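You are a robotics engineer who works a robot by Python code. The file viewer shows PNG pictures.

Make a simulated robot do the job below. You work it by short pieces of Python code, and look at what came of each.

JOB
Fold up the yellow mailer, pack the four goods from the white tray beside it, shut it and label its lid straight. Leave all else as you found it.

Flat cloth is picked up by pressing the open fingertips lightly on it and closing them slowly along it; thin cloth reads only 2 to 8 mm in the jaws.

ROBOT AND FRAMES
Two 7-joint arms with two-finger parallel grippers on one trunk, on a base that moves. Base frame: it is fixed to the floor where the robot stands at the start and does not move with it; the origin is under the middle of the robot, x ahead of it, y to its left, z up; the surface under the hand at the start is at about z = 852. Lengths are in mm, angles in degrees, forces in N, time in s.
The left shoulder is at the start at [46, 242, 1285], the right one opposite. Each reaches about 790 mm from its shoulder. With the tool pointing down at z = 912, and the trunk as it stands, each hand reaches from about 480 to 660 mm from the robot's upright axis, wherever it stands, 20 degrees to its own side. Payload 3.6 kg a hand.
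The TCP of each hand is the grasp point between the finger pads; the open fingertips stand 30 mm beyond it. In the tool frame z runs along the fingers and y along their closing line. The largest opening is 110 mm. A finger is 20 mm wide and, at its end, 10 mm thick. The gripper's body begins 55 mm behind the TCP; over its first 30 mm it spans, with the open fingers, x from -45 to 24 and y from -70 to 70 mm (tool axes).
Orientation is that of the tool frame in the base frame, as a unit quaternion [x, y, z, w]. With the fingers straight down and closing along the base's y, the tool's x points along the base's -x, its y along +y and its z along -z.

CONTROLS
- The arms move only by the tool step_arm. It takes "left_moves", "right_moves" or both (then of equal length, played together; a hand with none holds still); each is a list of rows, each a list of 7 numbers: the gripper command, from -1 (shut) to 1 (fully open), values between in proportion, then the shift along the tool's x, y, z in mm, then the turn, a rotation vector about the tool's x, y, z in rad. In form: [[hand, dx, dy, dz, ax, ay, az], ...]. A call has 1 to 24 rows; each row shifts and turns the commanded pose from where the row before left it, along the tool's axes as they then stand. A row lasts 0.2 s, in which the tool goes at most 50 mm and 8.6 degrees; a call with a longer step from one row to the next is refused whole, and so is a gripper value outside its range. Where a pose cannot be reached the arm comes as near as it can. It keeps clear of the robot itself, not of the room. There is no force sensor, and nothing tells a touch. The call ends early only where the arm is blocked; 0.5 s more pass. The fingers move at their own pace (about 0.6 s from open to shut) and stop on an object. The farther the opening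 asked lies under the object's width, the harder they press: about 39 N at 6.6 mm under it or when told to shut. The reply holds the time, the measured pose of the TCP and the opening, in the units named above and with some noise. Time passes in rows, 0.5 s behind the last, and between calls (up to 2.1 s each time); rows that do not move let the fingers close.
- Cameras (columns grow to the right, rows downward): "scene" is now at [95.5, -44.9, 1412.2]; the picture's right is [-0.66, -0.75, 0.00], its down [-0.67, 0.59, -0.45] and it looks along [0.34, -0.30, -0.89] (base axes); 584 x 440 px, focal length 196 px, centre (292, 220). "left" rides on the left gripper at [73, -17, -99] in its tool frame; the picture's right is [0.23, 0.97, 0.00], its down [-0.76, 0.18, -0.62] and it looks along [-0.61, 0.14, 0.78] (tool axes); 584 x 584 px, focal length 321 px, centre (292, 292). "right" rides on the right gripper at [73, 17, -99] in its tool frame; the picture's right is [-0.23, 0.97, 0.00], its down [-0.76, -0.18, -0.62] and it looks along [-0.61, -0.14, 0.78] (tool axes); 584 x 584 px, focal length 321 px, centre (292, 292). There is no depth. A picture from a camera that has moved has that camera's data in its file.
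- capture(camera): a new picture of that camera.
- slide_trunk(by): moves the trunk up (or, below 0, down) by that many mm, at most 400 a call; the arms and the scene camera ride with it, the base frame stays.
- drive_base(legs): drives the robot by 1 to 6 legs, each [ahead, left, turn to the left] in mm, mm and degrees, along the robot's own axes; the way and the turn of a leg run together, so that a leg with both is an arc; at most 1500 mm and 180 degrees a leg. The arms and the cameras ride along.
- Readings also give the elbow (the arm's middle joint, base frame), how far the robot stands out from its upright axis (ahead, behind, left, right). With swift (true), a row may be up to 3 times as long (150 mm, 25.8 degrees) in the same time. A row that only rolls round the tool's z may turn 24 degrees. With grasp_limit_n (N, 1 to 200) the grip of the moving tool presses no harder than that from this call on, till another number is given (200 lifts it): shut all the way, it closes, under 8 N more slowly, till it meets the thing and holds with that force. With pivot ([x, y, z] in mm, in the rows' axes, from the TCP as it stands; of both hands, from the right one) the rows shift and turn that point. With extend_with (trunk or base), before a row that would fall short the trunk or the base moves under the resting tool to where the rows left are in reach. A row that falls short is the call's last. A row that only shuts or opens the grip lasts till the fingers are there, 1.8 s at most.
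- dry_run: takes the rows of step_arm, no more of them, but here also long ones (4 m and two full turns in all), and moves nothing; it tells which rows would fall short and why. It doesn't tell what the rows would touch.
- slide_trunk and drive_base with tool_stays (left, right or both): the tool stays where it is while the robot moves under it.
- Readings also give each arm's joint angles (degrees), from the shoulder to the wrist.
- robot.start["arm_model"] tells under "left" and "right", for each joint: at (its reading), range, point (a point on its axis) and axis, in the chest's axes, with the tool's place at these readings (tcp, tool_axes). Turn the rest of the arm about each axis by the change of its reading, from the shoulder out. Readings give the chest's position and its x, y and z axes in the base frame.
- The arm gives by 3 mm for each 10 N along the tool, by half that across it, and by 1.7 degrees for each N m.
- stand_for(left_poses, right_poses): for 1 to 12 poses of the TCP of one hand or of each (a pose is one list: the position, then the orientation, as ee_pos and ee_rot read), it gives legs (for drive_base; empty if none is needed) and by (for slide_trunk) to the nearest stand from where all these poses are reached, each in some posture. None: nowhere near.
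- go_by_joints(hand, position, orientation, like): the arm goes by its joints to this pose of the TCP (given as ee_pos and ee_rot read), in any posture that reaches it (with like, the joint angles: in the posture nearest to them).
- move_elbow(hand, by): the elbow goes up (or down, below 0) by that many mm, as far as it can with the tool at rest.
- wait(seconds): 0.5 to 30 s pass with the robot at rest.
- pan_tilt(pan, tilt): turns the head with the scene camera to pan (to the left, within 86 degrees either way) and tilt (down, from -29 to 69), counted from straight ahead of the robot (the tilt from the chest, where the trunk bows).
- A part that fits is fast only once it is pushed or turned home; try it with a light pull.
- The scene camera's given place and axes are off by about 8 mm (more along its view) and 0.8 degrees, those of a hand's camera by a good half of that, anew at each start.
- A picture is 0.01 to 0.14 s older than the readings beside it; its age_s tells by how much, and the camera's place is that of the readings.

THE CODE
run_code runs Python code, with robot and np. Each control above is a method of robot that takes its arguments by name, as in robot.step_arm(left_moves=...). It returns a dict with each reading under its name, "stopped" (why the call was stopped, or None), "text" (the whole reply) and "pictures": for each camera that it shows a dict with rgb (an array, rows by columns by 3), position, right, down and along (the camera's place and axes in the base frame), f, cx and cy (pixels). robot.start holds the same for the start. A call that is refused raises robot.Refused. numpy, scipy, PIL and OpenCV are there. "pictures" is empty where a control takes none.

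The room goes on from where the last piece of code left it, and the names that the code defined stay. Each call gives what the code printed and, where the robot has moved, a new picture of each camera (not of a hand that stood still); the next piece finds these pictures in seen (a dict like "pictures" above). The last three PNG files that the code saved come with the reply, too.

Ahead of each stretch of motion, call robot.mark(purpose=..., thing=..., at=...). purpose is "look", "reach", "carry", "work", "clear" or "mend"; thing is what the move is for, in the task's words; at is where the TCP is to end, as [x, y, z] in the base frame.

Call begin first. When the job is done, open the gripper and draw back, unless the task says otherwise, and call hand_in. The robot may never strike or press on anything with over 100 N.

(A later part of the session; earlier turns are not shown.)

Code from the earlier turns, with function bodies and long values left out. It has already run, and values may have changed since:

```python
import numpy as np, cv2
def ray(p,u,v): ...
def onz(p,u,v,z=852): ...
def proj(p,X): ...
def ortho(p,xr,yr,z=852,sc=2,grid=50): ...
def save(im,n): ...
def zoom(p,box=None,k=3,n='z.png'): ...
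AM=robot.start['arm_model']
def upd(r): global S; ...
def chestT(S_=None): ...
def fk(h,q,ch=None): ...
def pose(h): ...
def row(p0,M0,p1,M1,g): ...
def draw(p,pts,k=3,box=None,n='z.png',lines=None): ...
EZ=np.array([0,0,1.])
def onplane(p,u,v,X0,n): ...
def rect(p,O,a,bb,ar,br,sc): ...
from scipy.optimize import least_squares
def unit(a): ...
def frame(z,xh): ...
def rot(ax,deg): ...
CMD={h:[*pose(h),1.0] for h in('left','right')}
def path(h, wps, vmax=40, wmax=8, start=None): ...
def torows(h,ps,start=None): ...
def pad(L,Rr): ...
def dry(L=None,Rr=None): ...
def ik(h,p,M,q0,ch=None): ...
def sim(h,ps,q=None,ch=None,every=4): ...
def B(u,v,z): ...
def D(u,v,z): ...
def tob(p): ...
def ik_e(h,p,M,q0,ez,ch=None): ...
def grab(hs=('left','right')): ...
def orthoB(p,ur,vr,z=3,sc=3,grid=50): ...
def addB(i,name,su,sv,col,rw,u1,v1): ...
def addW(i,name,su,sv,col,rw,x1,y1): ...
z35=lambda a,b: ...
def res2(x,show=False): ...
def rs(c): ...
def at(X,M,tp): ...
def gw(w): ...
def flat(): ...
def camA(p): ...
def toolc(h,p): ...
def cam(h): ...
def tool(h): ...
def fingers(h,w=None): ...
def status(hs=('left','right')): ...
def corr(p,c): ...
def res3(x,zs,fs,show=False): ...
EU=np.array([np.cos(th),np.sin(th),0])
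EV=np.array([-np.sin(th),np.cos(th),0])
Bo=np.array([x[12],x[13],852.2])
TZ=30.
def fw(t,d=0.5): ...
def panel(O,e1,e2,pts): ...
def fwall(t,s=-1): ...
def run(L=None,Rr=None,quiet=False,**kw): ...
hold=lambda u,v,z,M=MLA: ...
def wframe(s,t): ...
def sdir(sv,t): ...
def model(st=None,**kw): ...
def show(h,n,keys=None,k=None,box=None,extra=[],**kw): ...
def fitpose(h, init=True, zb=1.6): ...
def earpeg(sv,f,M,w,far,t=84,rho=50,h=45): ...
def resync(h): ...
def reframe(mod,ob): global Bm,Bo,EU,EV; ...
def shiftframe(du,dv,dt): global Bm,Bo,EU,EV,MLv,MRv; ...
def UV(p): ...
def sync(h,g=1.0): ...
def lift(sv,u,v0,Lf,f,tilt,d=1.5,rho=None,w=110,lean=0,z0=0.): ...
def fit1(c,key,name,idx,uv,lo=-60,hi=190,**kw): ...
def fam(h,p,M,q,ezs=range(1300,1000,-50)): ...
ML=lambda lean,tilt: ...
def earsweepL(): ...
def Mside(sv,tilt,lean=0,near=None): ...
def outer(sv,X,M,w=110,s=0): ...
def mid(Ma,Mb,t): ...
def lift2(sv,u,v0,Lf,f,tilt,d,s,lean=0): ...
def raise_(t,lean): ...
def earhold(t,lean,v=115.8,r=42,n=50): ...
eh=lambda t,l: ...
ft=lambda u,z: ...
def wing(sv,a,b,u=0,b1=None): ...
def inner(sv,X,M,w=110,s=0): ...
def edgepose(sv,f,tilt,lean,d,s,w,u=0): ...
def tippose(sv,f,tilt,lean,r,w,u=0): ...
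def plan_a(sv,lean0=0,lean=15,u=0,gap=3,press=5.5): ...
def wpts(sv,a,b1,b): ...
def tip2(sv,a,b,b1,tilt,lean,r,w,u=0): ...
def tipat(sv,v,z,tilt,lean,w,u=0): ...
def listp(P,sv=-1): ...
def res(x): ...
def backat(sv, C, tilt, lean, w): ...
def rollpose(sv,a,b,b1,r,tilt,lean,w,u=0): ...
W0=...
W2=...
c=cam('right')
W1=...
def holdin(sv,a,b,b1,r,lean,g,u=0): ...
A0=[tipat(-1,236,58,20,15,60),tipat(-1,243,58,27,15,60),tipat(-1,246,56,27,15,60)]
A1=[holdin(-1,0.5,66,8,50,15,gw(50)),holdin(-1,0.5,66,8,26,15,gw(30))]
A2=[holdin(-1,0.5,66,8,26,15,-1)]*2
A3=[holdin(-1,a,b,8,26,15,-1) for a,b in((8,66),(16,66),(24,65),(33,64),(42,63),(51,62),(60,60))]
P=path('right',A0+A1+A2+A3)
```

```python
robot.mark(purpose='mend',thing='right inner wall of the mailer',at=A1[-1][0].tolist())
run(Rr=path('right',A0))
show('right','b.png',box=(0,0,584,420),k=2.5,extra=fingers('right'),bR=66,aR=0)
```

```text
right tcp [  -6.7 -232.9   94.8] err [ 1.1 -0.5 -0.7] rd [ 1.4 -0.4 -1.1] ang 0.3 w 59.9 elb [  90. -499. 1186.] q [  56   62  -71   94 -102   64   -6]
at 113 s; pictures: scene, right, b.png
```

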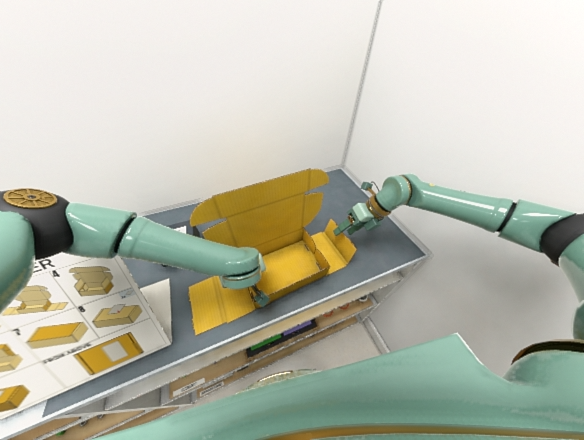

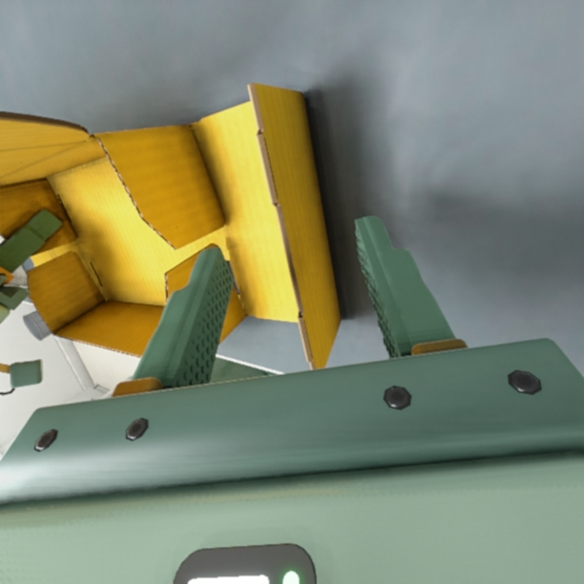

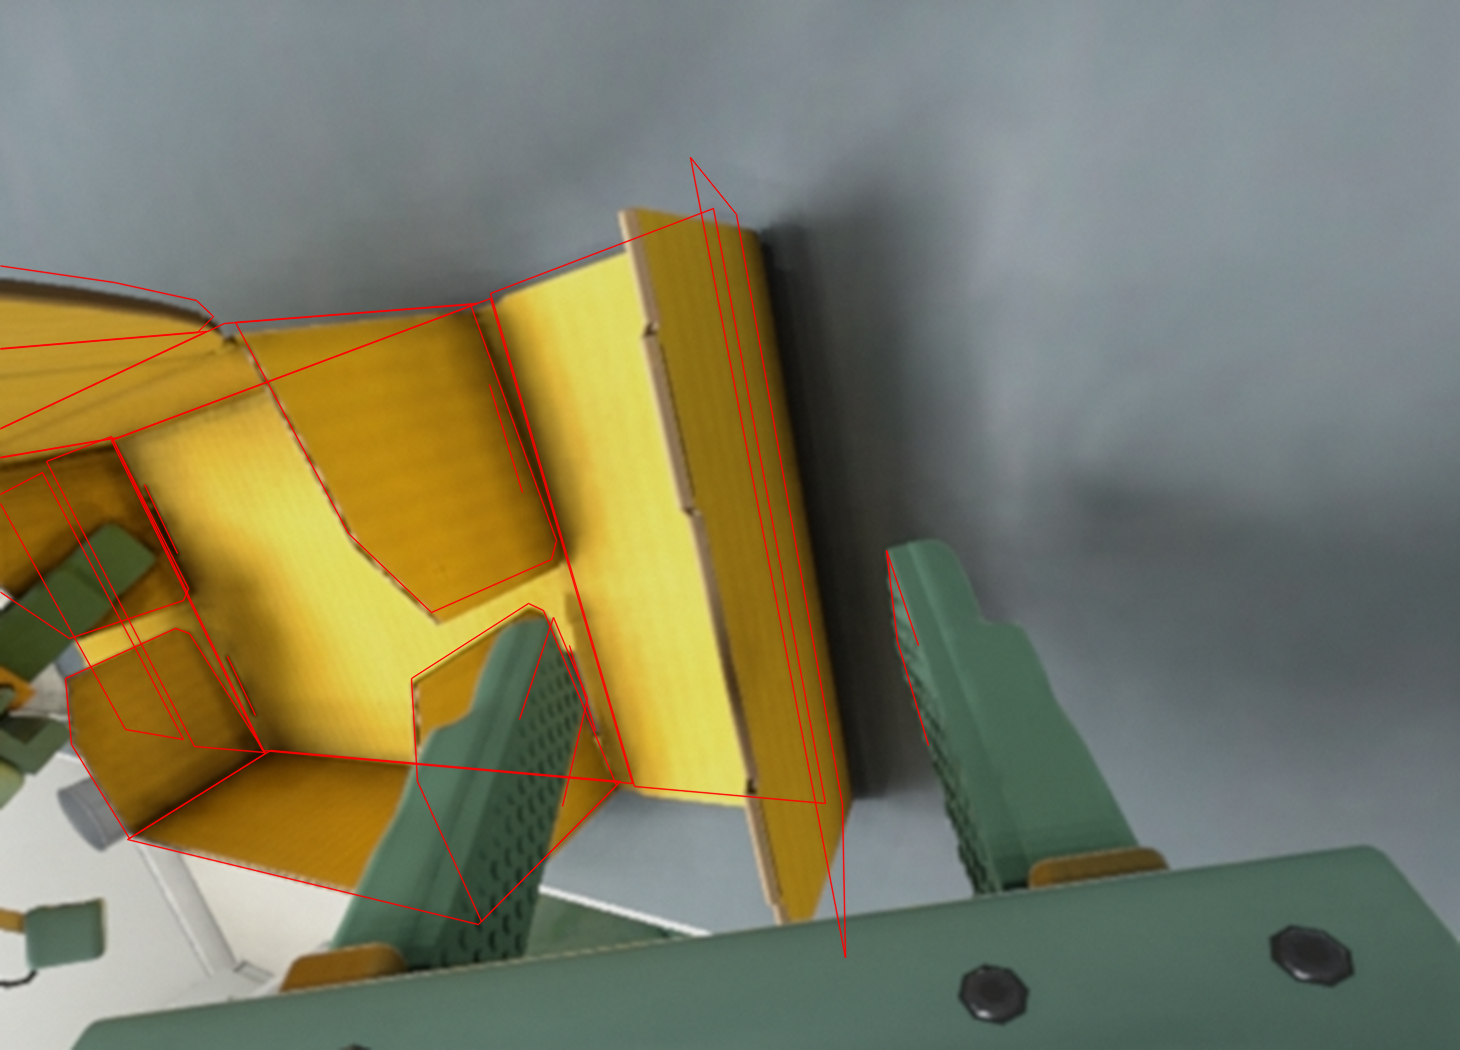

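```python
def res(x):
    b1,b,du,dv,th=x;a=0;H0,H1,H2,E=wpts(-1,a,b1,b);no=sdir(-1,a+b-90)*1.3
    T=lambda p:B(du,dv,0)+rot(EZ,th)@(p-Bo)
    pts=[H2+EU*73.5+no,E+EU*70.5+no,H2-EU*73.5+no,B(-75,114,2.7),B(75,114,2.7),B(77.7,-124,2.7),B(-77.7,-124,2.7)]
    return (np.array([proj(c,T(p)) for p in pts])-np.array([(757,232),(640,208),(851,798),(266,752),(114,443),(503,297),(640,794)])/2.5).ravel()
c=cam('right')
s_=least_squares(res,[7,76,0,0,0],bounds=([3,0,-9,-9,-3],[14,100,9,9,3]));print(s_.x.round(1),s_.fun.round(1))
save(orthoB(c,(-100,100),(-260,160),z=2.7,sc=3.5,grid=20),'o.png')
```

```text
[ 6.1 77.1 -1.4  0.5 -0.5] [ 1.2 -0.9 -0.1 -0.5  1.3  2.6 -0.1 -0.7  1.4 -0.5 -3.1  1.2 -1.6  0.2]
at 113 s; pictures: o.png
```

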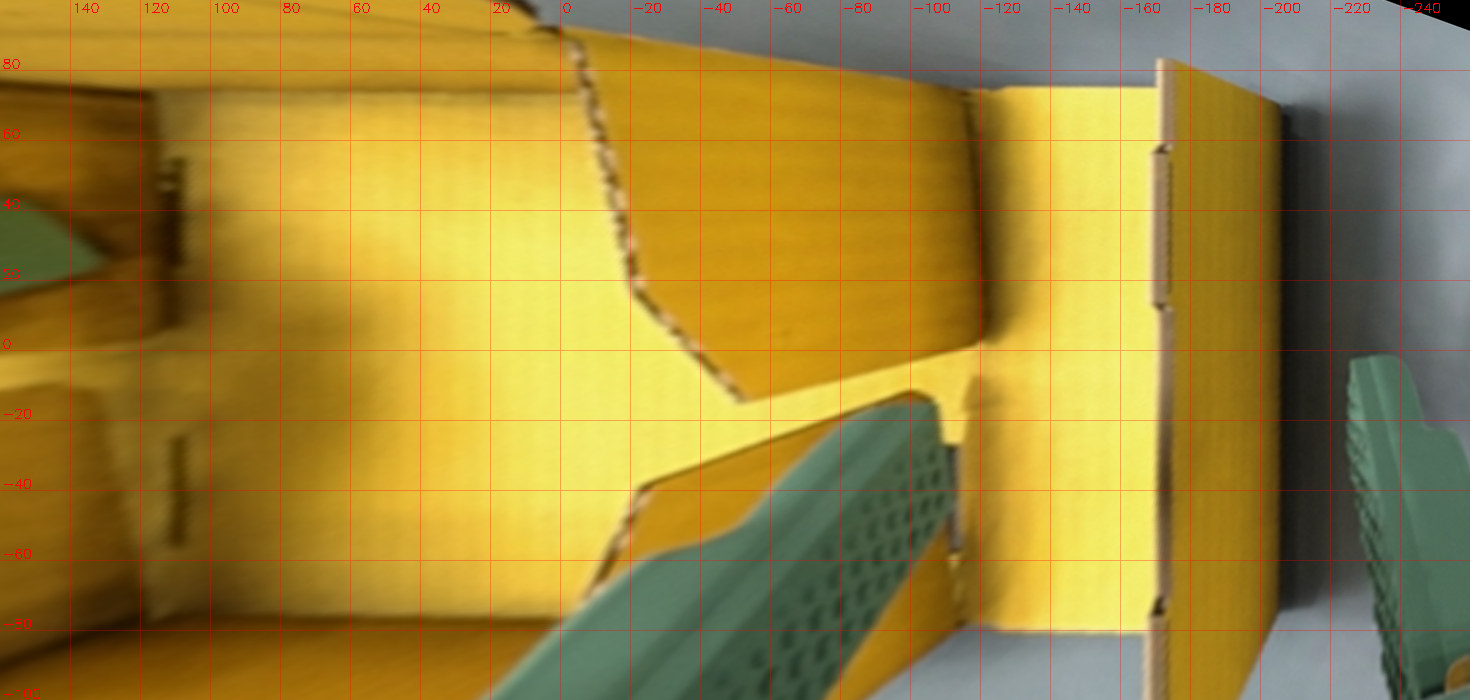

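```python
shiftframe(-1.2,0.3,-0.5)
A1=[holdin(-1,0.3,70,6,50,15,gw(50)),holdin(-1,0.3,73,6,26,15,gw(24))]
A2=[holdin(-1,0.3,73,6,26,15,-1)]*2
A3=[holdin(-1,a,b,6,26,15,-1) for a,b in((7,73),(15,72),(24,70),(33,67),(42,63),(51,58),(59,53))]
robot.mark(purpose='work',thing='right side wall of the mailer',at=A3[-1][0].tolist())
run(Rr=path('right',A1+A2+A3))
show('right','b.png',box=(0,0,584,420),k=2.5,extra=fingers('right'),bR=53,aR=59)
show('scene','a.png',bR=53,aR=59)
```

```text
right tcp [  -5.3 -145.5  122.1] err [ 2.5 -2.6 -2.5] rd [ 1.3 -2.4 -0.3] ang 0.5 w 1.9 elb [ 226. -430. 1237.] q [  86   37 -107  114 -163  107   34]
at 116 s; pictures: scene, right, b.png, a.png
```

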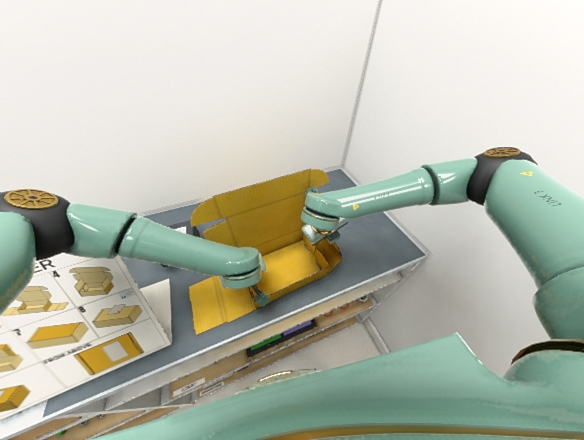

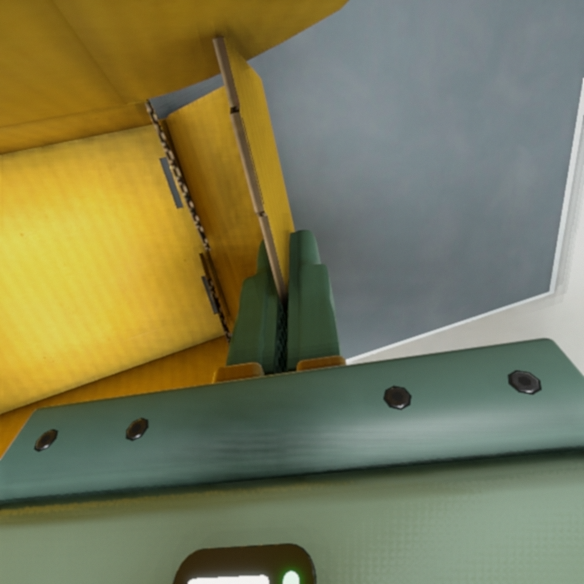

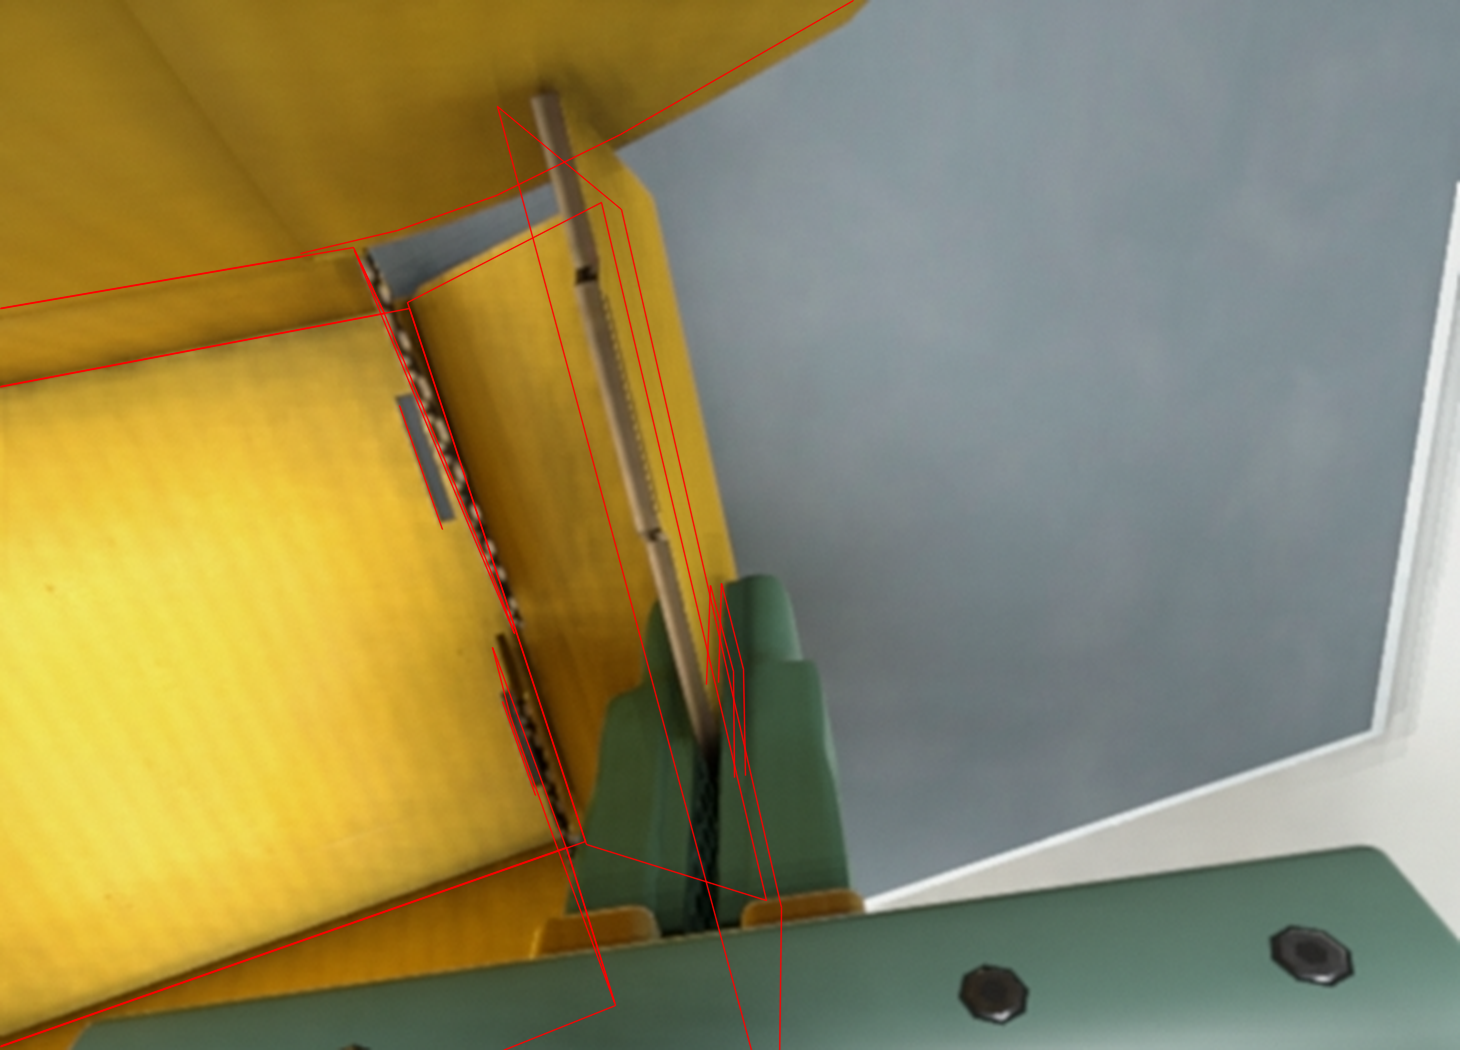

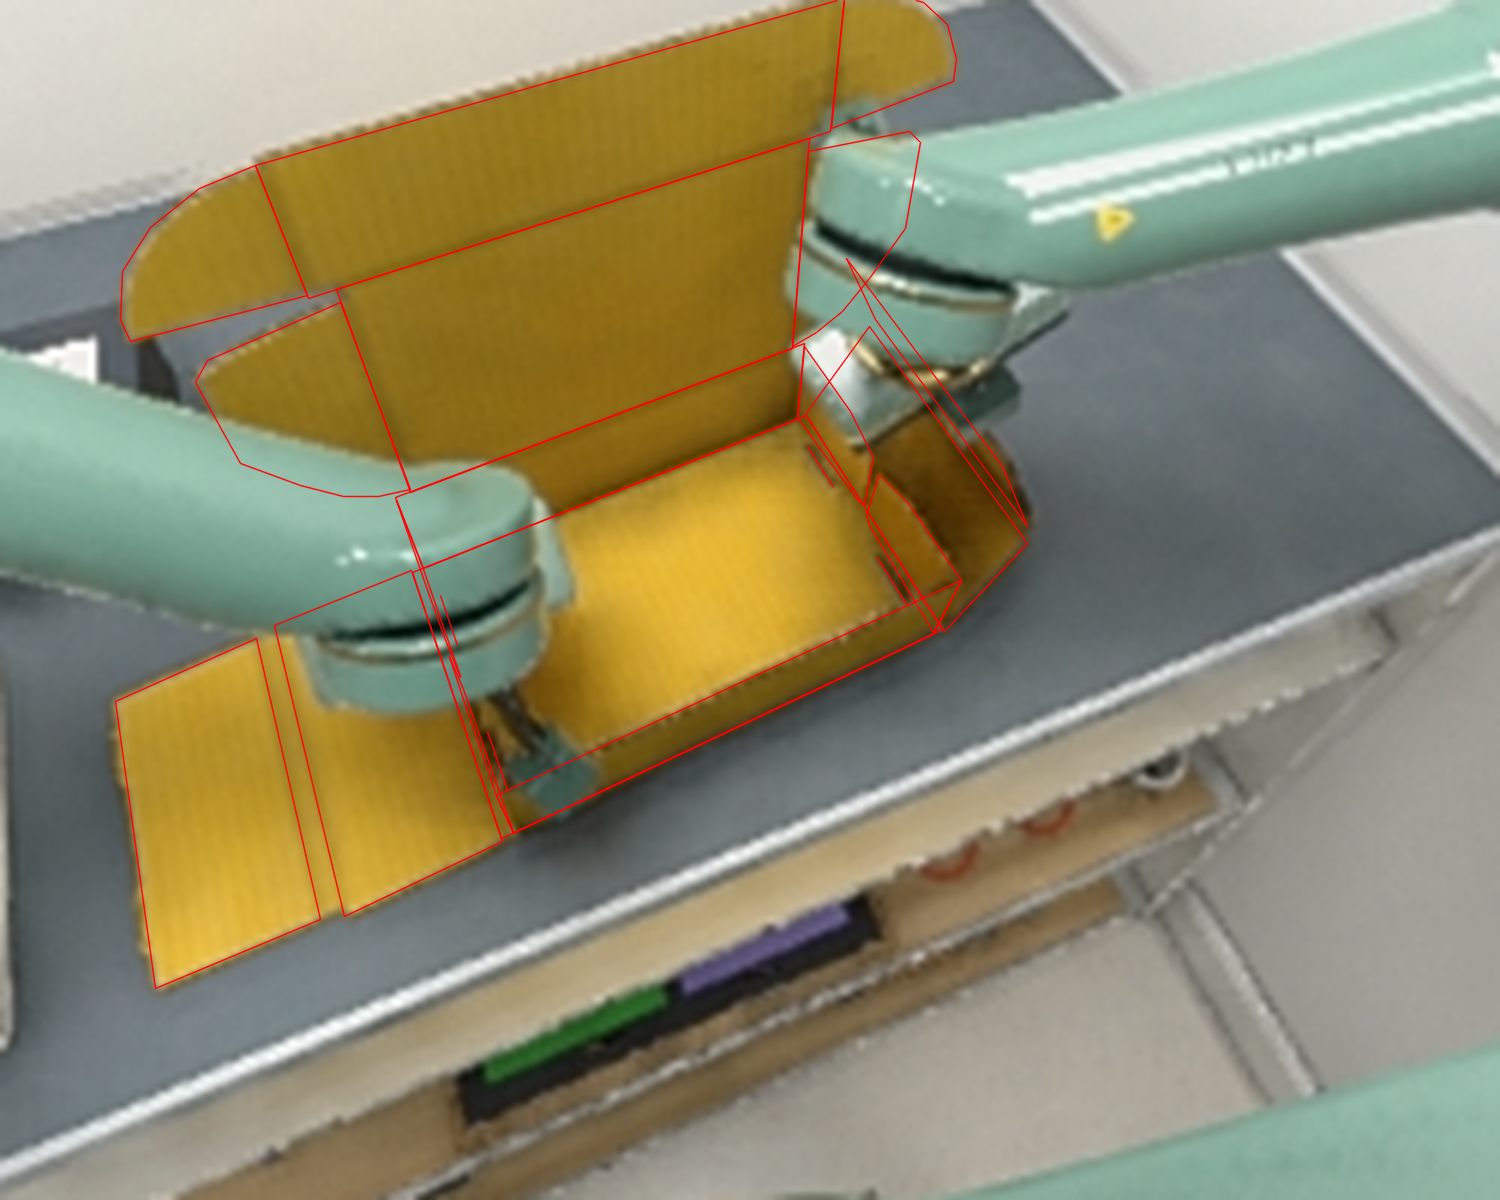

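```python
h1=holdin(-1,49,56,6,26,15,-1);h2=holdin(-1,40,58,6,27,15,1)
W=[h1,h2,tipat(-1,229,72,0,13,110),tipat(-1,220,54,8,10,110),tipat(-1,210,40,15,7,110)]
P=path('right',W,wmax=8.5);listp(P)
robot.mark(purpose='work',thing='right outer wall of the mailer',at=W[-1][0].tolist())
run(Rr=P)
show('right','b.png',box=(0,0,584,420),k=2.5,extra=fingers('right'),bR=70,aR=25)
show('scene','a.png',bR=70,aR=25)
```

```text
[  -7.8 -161.2  118.2] w 0 outer [  -0.  -168.7   90.2] inner [  -0.  -168.7   90.2] cam [  60. -150.  225.]
[  -7.8 -176.9  111.3] w 110 outer [  -0.  -235.4   90.3] inner [  -0.  -126.5   74.9] cam [  60. -179.  219.]
[  -6.7 -174.   101.2] w 110 outer [   0. -229.   72.] inner [   0. -119.   72.] cam [  65. -191.  205.]
[  -6.  -171.8   96.1] w 110 outer [   0.1 -224.6   62.9] inner [  -0.  -114.9   70.6] cam [  68. -196.  196.]
[  -5.2 -169.6   90.9] w 110 outer [  -0. -220.   54.] inner [   0.  -111.1   69.3] cam [  72. -200.  187.]
[  -3.7 -164.6   83. ] w 110 outer [  -0. -210.   40.] inner [  -0.  -103.7   68.5] cam [  78. -206.  171.]
right tcp [  -1.7 -164.4   81. ] err [ 2.   0.2 -2. ] rd [ 1.1  1.8 -2.3] ang 0.5 w 109.3 elb [ 154. -476. 1200.] q [  72   52  -91  100 -118   70   16]
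at 118 s; pictures: scene, right, b.png, a.png
```

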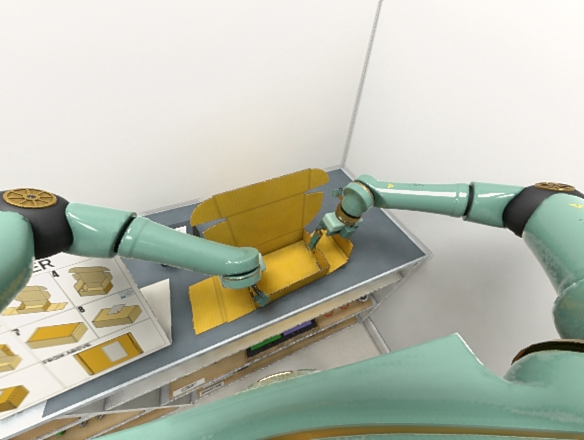

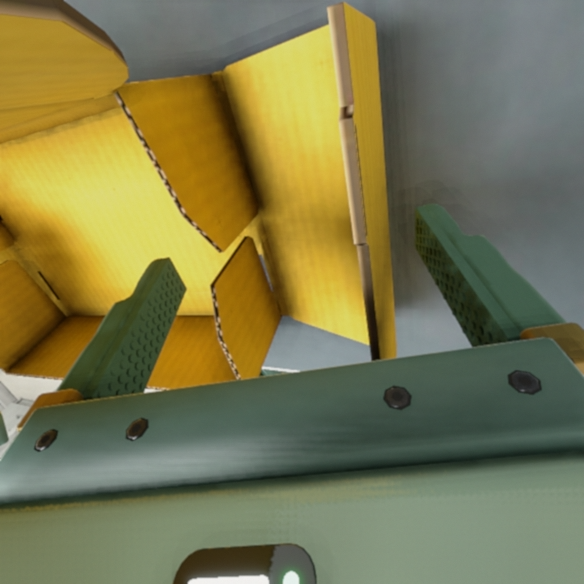

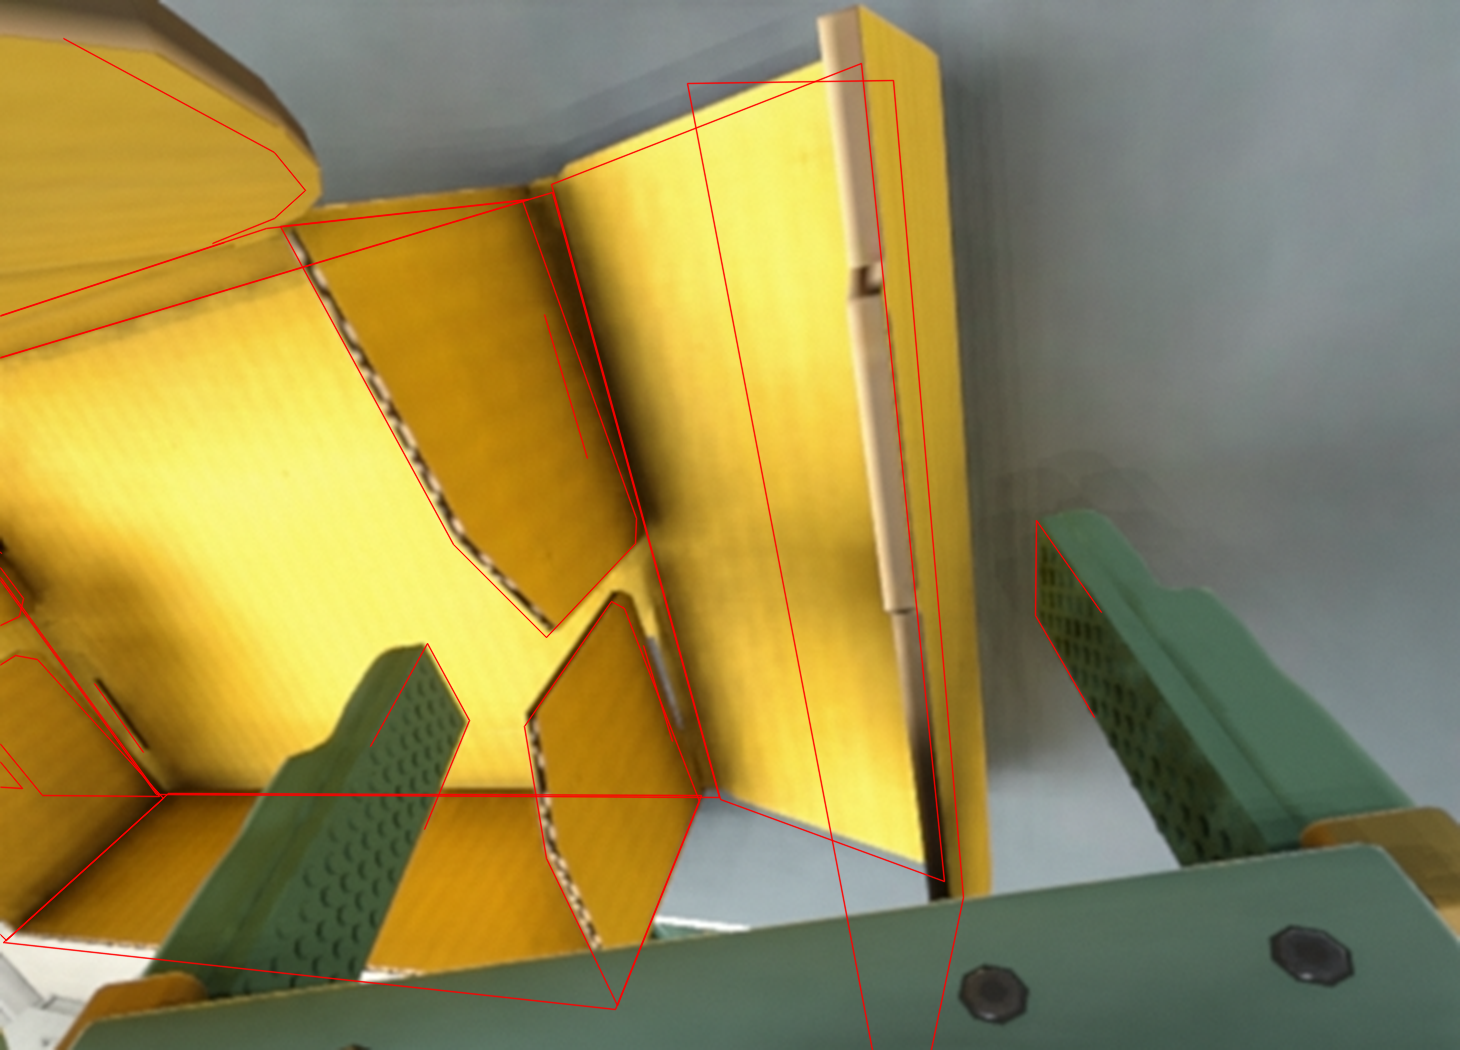

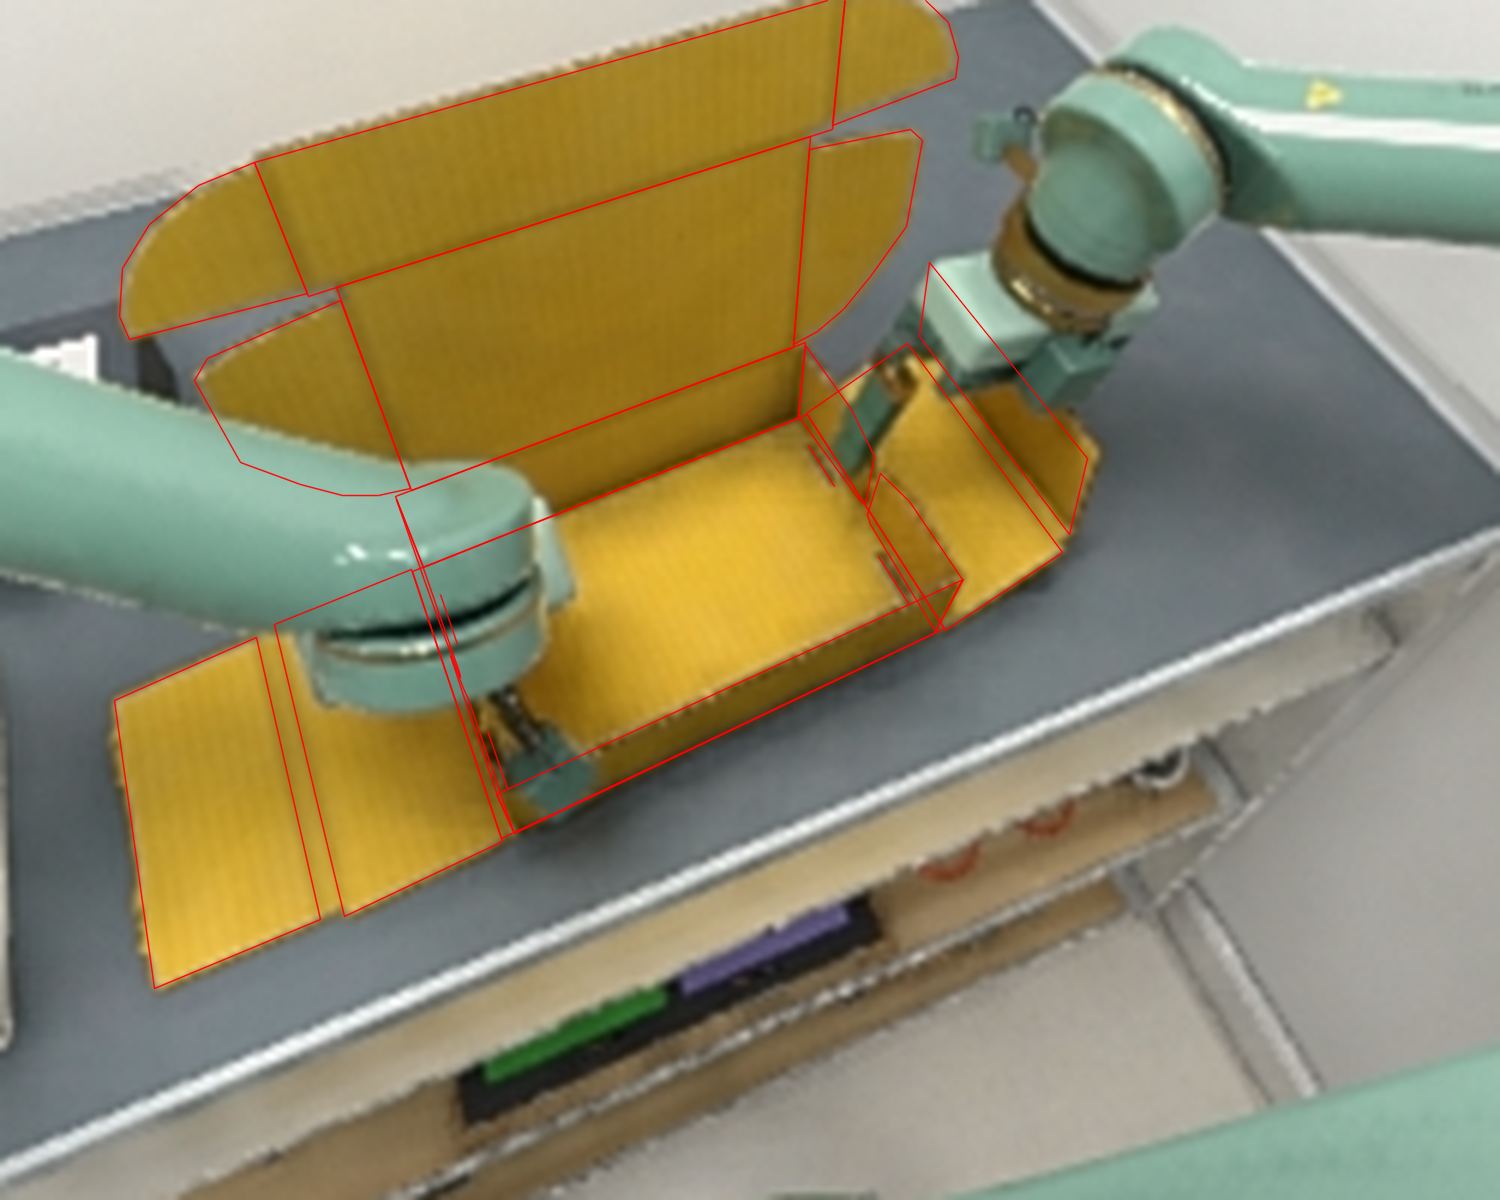

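```python
sync('right',0.8);status(['right'])
c=cam('right')
def res(x):
    a,b,du,dv,th=x;b1=6;H0,H1,H2,E=wpts(-1,a,b1,b);no=sdir(-1,a+b-90)*1.3
    T=lambda p:B(du,dv,0)+rot(EZ,th)@(p-Bo)
    pts=[H2+EU*73.5+no,E+EU*70.5+no,B(-75,114,2.7),B(77.7,-124,3.9),B(-75,-114,2.7),B(75,-116.6,2.7)]
    return (np.array([proj(c,T(p)) for p in pts])-np.array([(938,55),(862,6),(165,795),(566,165),(697,792),(528,200)])/2.5).ravel()
s_=least_squares(res,[23,62,0,0,0]);print(s_.x.round(1),s_.fun.round(1))
def under(sv,a,t,lean,rho,w,b1=6,u=0):
    M=Mside(sv,t,lean);H0,H1,H2,E=wing(sv,a,62,u,b1);e=sdir(sv,a);f=sdir(sv,90-t)
    if 90-t>a+b1:
        C=H2+1.3*sdir(sv,-t);s=((C-H0)@e-rho)/(f@e);X=C-s*f
    else: X=H0+rho*e+1.3*sdir(sv,a-90)
    return (outer(sv,X,M,w),M,gw(w))
def ecoord(pose_,sv,a,b,b1=6):
    p,M,g=pose_;E=wing(sv,a,b,0,b1)[3];k=np.sign(M[:,1]@(sv*EV));tp=p+M@np.array([0,k*(g+1)*27.5,30]);d=M.T@(E-tp);return np.array([-k*d[1],-d[2]]).round(1)
UP=[(23,19,5,69,110),(33,26,5,68,110),(44,33,8,67,104),(56,40,11,66,98),(68,46,14,66,92),(79,51,15,66,87),(89,53,15,66,87)]
W=[tipat(-1,207,24,17,5,110)]+[under(-1,*x) for x in UP]
P=path('right',W,wmax=8.5);listp(P);print([ecoord(under(-1,*x),-1,x[0],62) for x in UP]);q=sim('right',P,every=2)
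```

```text
right tcp [  -1.7 -164.4   81. ] err [ 0.6 -0.4 -0.3] rd [-0.2  1.2 -0.6] ang 0.1 w 109.3 elb [ 154. -476. 1200.] q [  72   52  -91  100 -118   70   16]
[25.  65.3  1.  -1.2  0.1] [ 0.9  1.5 -0.3 -1.   0.3 -1.4 -2.8  2.5  0.1 -0.1  2.4 -1.2]
[  -2.6 -163.1   68.7] w 110 outer [   0. -207.   24.] inner [  -0.  -101.8   56.2] cam [  83. -207.  152.]
[  -2.6 -149.2   58.6] w 110 outer [  -0.  -191.5   12.5] inner [  0.  -87.5  48.3] cam [  83. -196.  141.]
[  -2.6 -147.4   81. ] w 110 outer [  -0.  -183.7   30.1] inner [ -0.  -84.8  78.3] cam [  83. -203.  157.]
[  -4.2 -144.9   98.1] w 104 outer [  -0.  -172.4   44.9] inner [ -0.  -85.1 101.5] cam [  76. -212.  170.]
[  -5.7 -140.7  109.3] w 98 outer [   0.  -159.3   55.3] inner [  0.  -84.2 118.3] cam [  69. -219.  176.]
[  -7.3 -136.2  115.3] w 92 outer [  -0.  -147.2   62. ] inner [ -0.  -83.3 128.2] cam [  62. -224.  176.]
[  -7.8 -130.3  117.9] w 87 outer [   0.  -135.2   65.8] inner [  0.  -80.4 133.5] cam [  60. -224.  171.]
[  -7.8 -120.7  119.4] w 87 outer [   0.  -123.8   67.3] inner [  0.  -71.4 136.7] cam [  60. -216.  170.]
[array([18.3, 91.1]), array([37.5, 78.9]), array([54.3, 62.8]), array([69.3, 42.8]), array([79.3, 19.5]), array([81.8, -2.5]), array([ 79.5, -18.9])]
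right 1 [  68.   49.  -90.   96. -114.   67.   13.] e 0.0 elbow [ 141. -473. 1187.] wrist [ 375. -332. 1090.]
right 3 [ 65.  55. -83.  97. -97.  63.   4.] e 0.0 elbow [ 112. -488. 1189.] wrist [ 363. -369. 1108.]
right 5 [ 56.  58. -75.  99. -82.  54.  -3.] e 0.0 elbow [  83. -495. 1177.] wrist [ 341. -390. 1096.]
right 7 [ 52.  58. -72.  98. -74.  52.  -8.] e 0.2 elbow [  79. -491. 1165.] wrist [ 337. -389. 1082.]
at 118 s; pictures: none, as the robot has not moved
```

```python
shiftframe(0.5,-0.6,0)
UP=[(25,31,4,72.5,110),(35,37,5,69,107),(46,42,8,67,102),(58,46,11,66,97),(69,49,14,66,92),(80,51,15,66,88),(88,52,15,66,88)]
W=[tipat(-1,206,29,23,5,110)]+[under(-1,*x) for x in UP]
P=path('right',W,wmax=8.5);listp(P);print([ecoord(under(-1,*x),-1,x[0],65) for x in UP])
run(Rr=P)
show('right','b.png',box=(0,0,584,420),k=2.5,extra=fingers('right'),bR=65,aR=88)
show('scene','a.png',bR=65,aR=88)
```

```text
[  -2.6 -167.    78. ] w 110 outer [   0. -206.   29.] inner [   0.  -104.7   72. ] cam [  83. -219.  157.]
[  -2.1 -158.7   78.6] w 110 outer [  -0.  -190.4   24.7] inner [ -0.  -96.1  81.3] cam [  85. -220.  148.]
[  -2.6 -156.    92.8] w 107 outer [   0.  -180.7   36.7] inner [  0.  -95.3 101.1] cam [  83. -225.  157.]
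[  -4.2 -150.8  104.8] w 102 outer [   0.  -168.8   48.6] inner [ -0.  -93.  116.8] cam [  76. -228.  166.]
[  -5.7 -144.9  111.9] w 97 outer [   0.  -157.4   56.6] inner [  0.  -90.  126.4] cam [  69. -229.  170.]
[  -7.3 -138.   116.3] w 92 outer [  -0.  -146.2   62.5] inner [ -0.  -85.8 131.9] cam [  62. -228.  172.]
[  -7.8 -128.9  118.5] w 88 outer [   0.  -134.    66.1] inner [  0.  -78.7 134.5] cam [  60. -222.  172.]
[  -7.8 -120.6  119.7] w 88 outer [   0.  -124.9   67.2] inner [  0.  -70.7 136.6] cam [  60. -215.  172.]
[array([37.5, 74.3]), array([52.6, 63.5]), array([64.3, 48.1]), array([75.5, 29.4]), array([80.5, 10.5]), array([80.8, -7.3]), array([ 78.6, -19.4])]
right tcp [  -7.8 -124.   121.4] err [-0.  -3.4  1.6] rd [-1.8 -4.4  1.2] ang 0.3 w 88.4 elb [  98. -492. 1167.] q [ 53  58 -72  99 -76  52  -7]
at 119 s; pictures: scene, right, b.png, a.png
```

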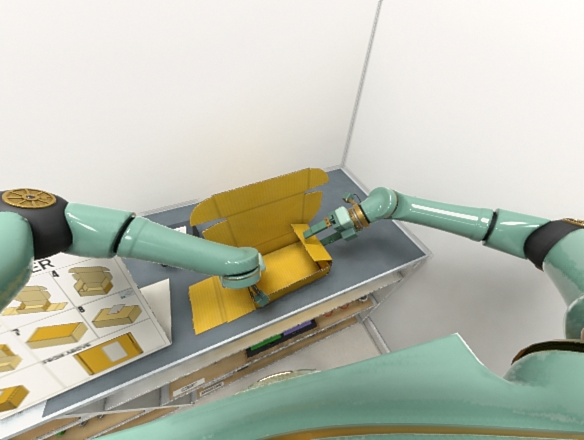

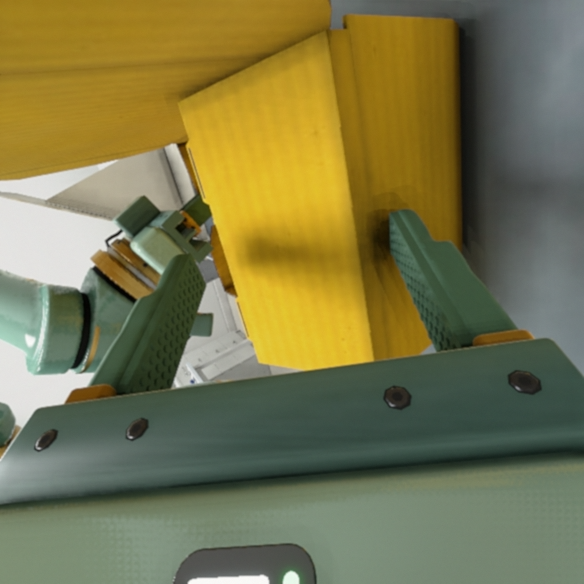

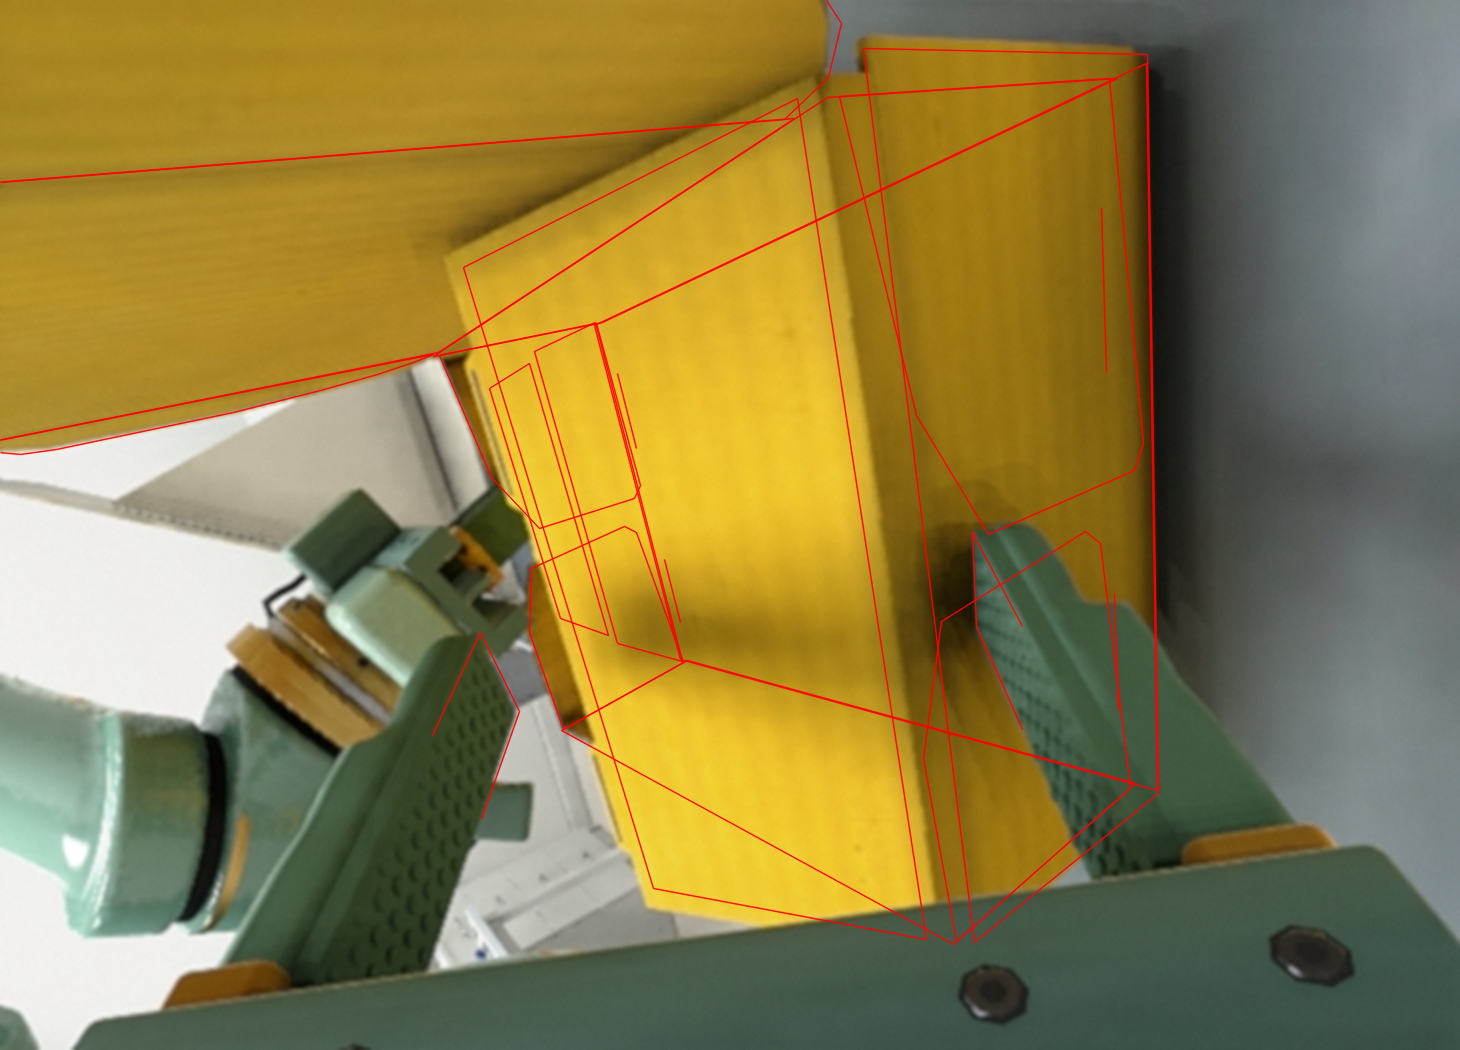

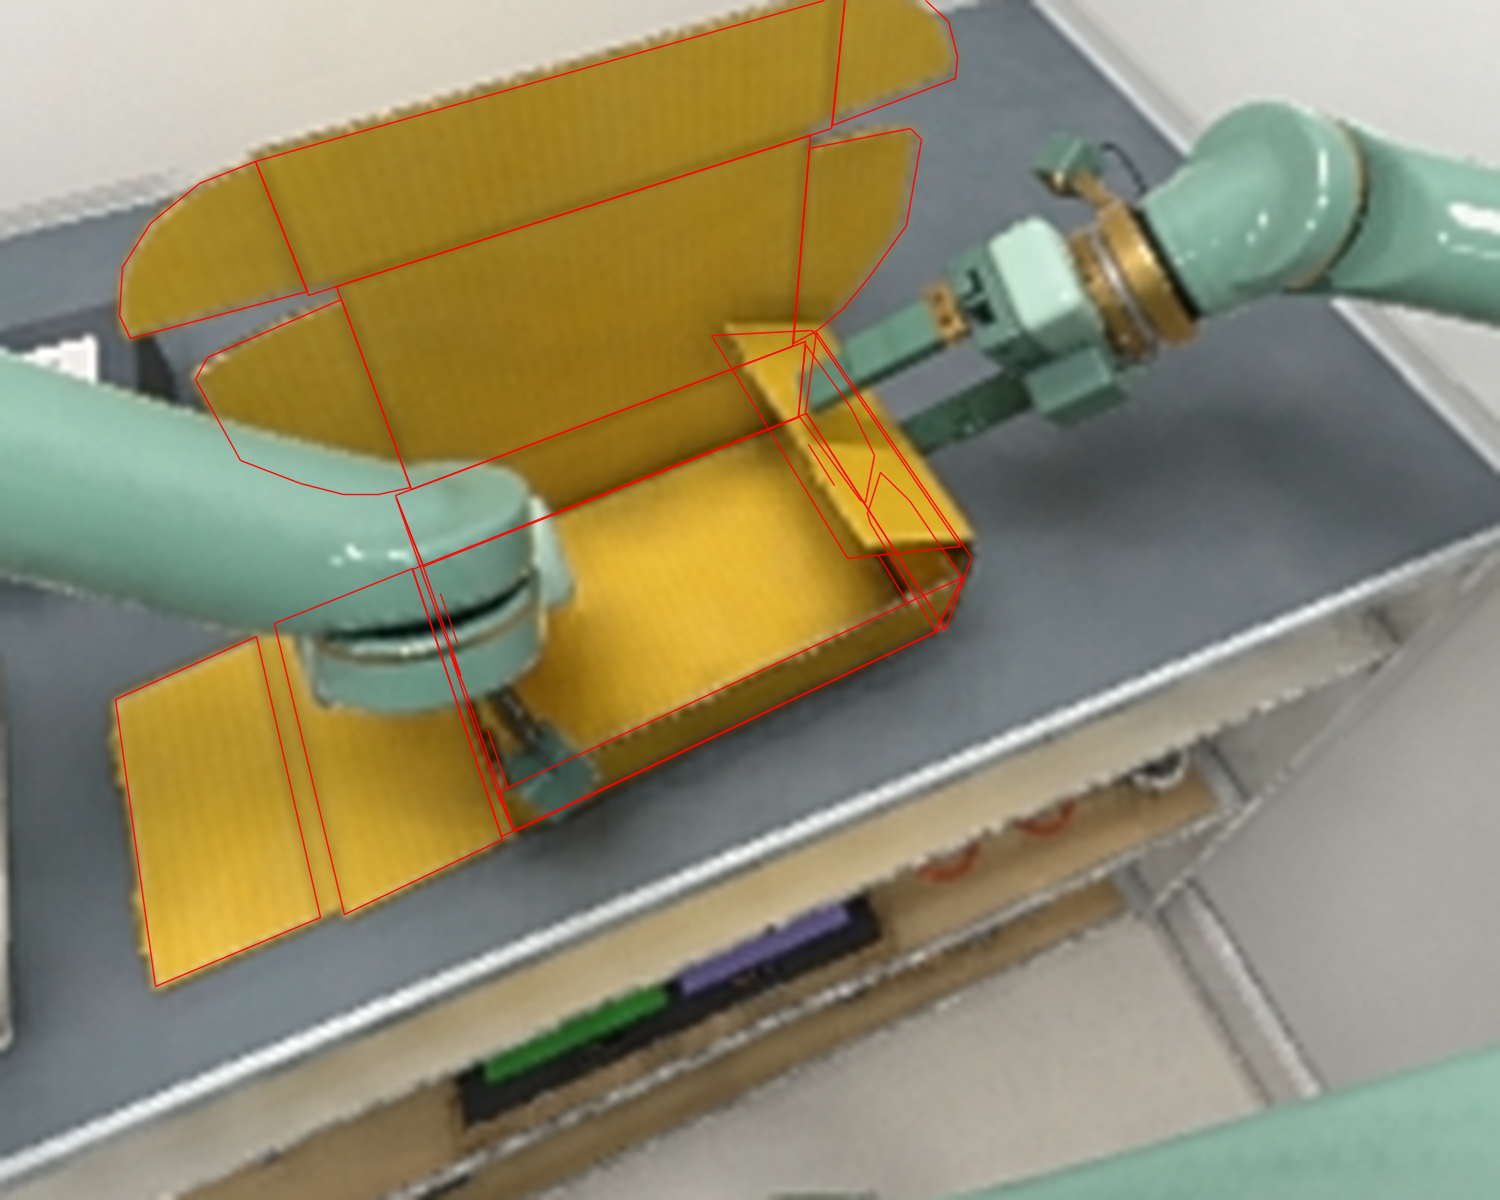

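```python
def lagg(W,g0):
    gs=[g0]+[w[2] for w in W];return [(w[0],w[1],gs[i]) for i,w in enumerate(W)]
C1=[tipat(-1,124.9,z,t,15,w) for z,t,w in((66,52,78),(65,51,68),(64,48,59),(64,41,55),(64,33,55),(64,25,51),(63,17,51),(62,9,51),(58,3,47),(48,1,43),(39,0,37),(34,0,31))]
C1=lagg(C1+[C1[-1]],CMD['right'][2])
P=path('right',C1,wmax=8.5);listp(P);q=sim('right',P,every=4)
run(Rr=P)
show('right','b.png',box=(0,0,584,420),k=2.5,extra=fingers('right'),bR=150,aR=88)
show('scene','a.png',bR=150,aR=88)
```

```text
[  -7.8 -123.7  114.6] w 88 outer [   0.  -128.    62.1] inner [ -0.  -73.8 131.4] cam [  60. -218.  167.]
[  -7.8 -126.   109.7] w 78 outer [  -0.  -128.    61.1] inner [  0.  -79.  121.7] cam [  60. -219.  163.]
[  -7.8 -126.7  105.3] w 68 outer [   0.  -127.9   60.7] inner [  0.  -82.4 111.2] cam [  60. -217.  164.]
[  -7.8 -123.2  103.9] w 59 outer [   0.  -126.4   62.7] inner [ -0.  -81.9 101.4] cam [  60. -206.  173.]
[  -7.8 -117.6  103.3] w 55 outer [  -0.  -124.9   64. ] inner [ -0.  -78.8  94. ] cam [  60. -190.  183.]
[  -7.8 -114.   101. ] w 55 outer [  -0.  -126.7   63.2] inner [  0.  -76.9  86.4] cam [  60. -174.  190.]
[  -7.8 -109.    98.2] w 51 outer [  -0.  -124.9   63. ] inner [  0.  -76.1  77.9] cam [  60. -156.  195.]
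[  -7.8 -104.2   94.6] w 51 outer [  -0.  -124.9   62. ] inner [ -0.  -74.5  70. ] cam [  60. -138.  197.]
[  -7.8 -102.9   88.2] w 51 outer [   0.  -126.9   57.9] inner [  0.  -76.   60.6] cam [  60. -125.  193.]
[  -7.8 -103.9   77.3] w 47 outer [  -0.  -126.9   48. ] inner [  0.  -79.9  48.8] cam [  60. -123.  183.]
[  -7.8 -106.4   68. ] w 43 outer [   0.  -127.9   39. ] inner [  0.  -84.9  39. ] cam [  60. -123.  174.]
[  -7.8 -109.4   63. ] w 37 outer [   0.  -127.9   34. ] inner [  0.  -90.9  34. ] cam [  60. -126.  169.]
[  -7.8 -109.4   63. ] w 31 outer [  -0.  -124.9   34. ] inner [  0.  -93.9  34. ] cam [  60. -126.  169.]
right 3 [ 59.  57. -79. 102. -91.  51.   6.] e 0.0 elbow [  91. -493. 1178.] wrist [ 338. -366. 1095.]
right 7 [  75.   47.  -96.  112. -139.   72.   40.] e 0.0 elbow [ 158. -469. 1204.] wrist [ 338. -255. 1128.]
right 11 [  75.   42. -102.  110. -149.   77.   43.] e 0.1 elbow [ 177. -452. 1196.] wrist [ 338. -231. 1099.]
right 12 [  75.   42. -102.  110. -149.   77.   43.] e 0.1 elbow [ 177. -452. 1196.] wrist [ 338. -231. 1099.]
right tcp [  -6.9 -110.5   65.4] err [ 0.9 -1.1  2.4] rd [-1.  -0.5  1.8] ang 0.5 w 31.9 elb [ 196. -448. 1195.] q [  74   42 -101  110 -149   78   43]
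at 123 s; pictures: scene, right, b.png, a.png
```

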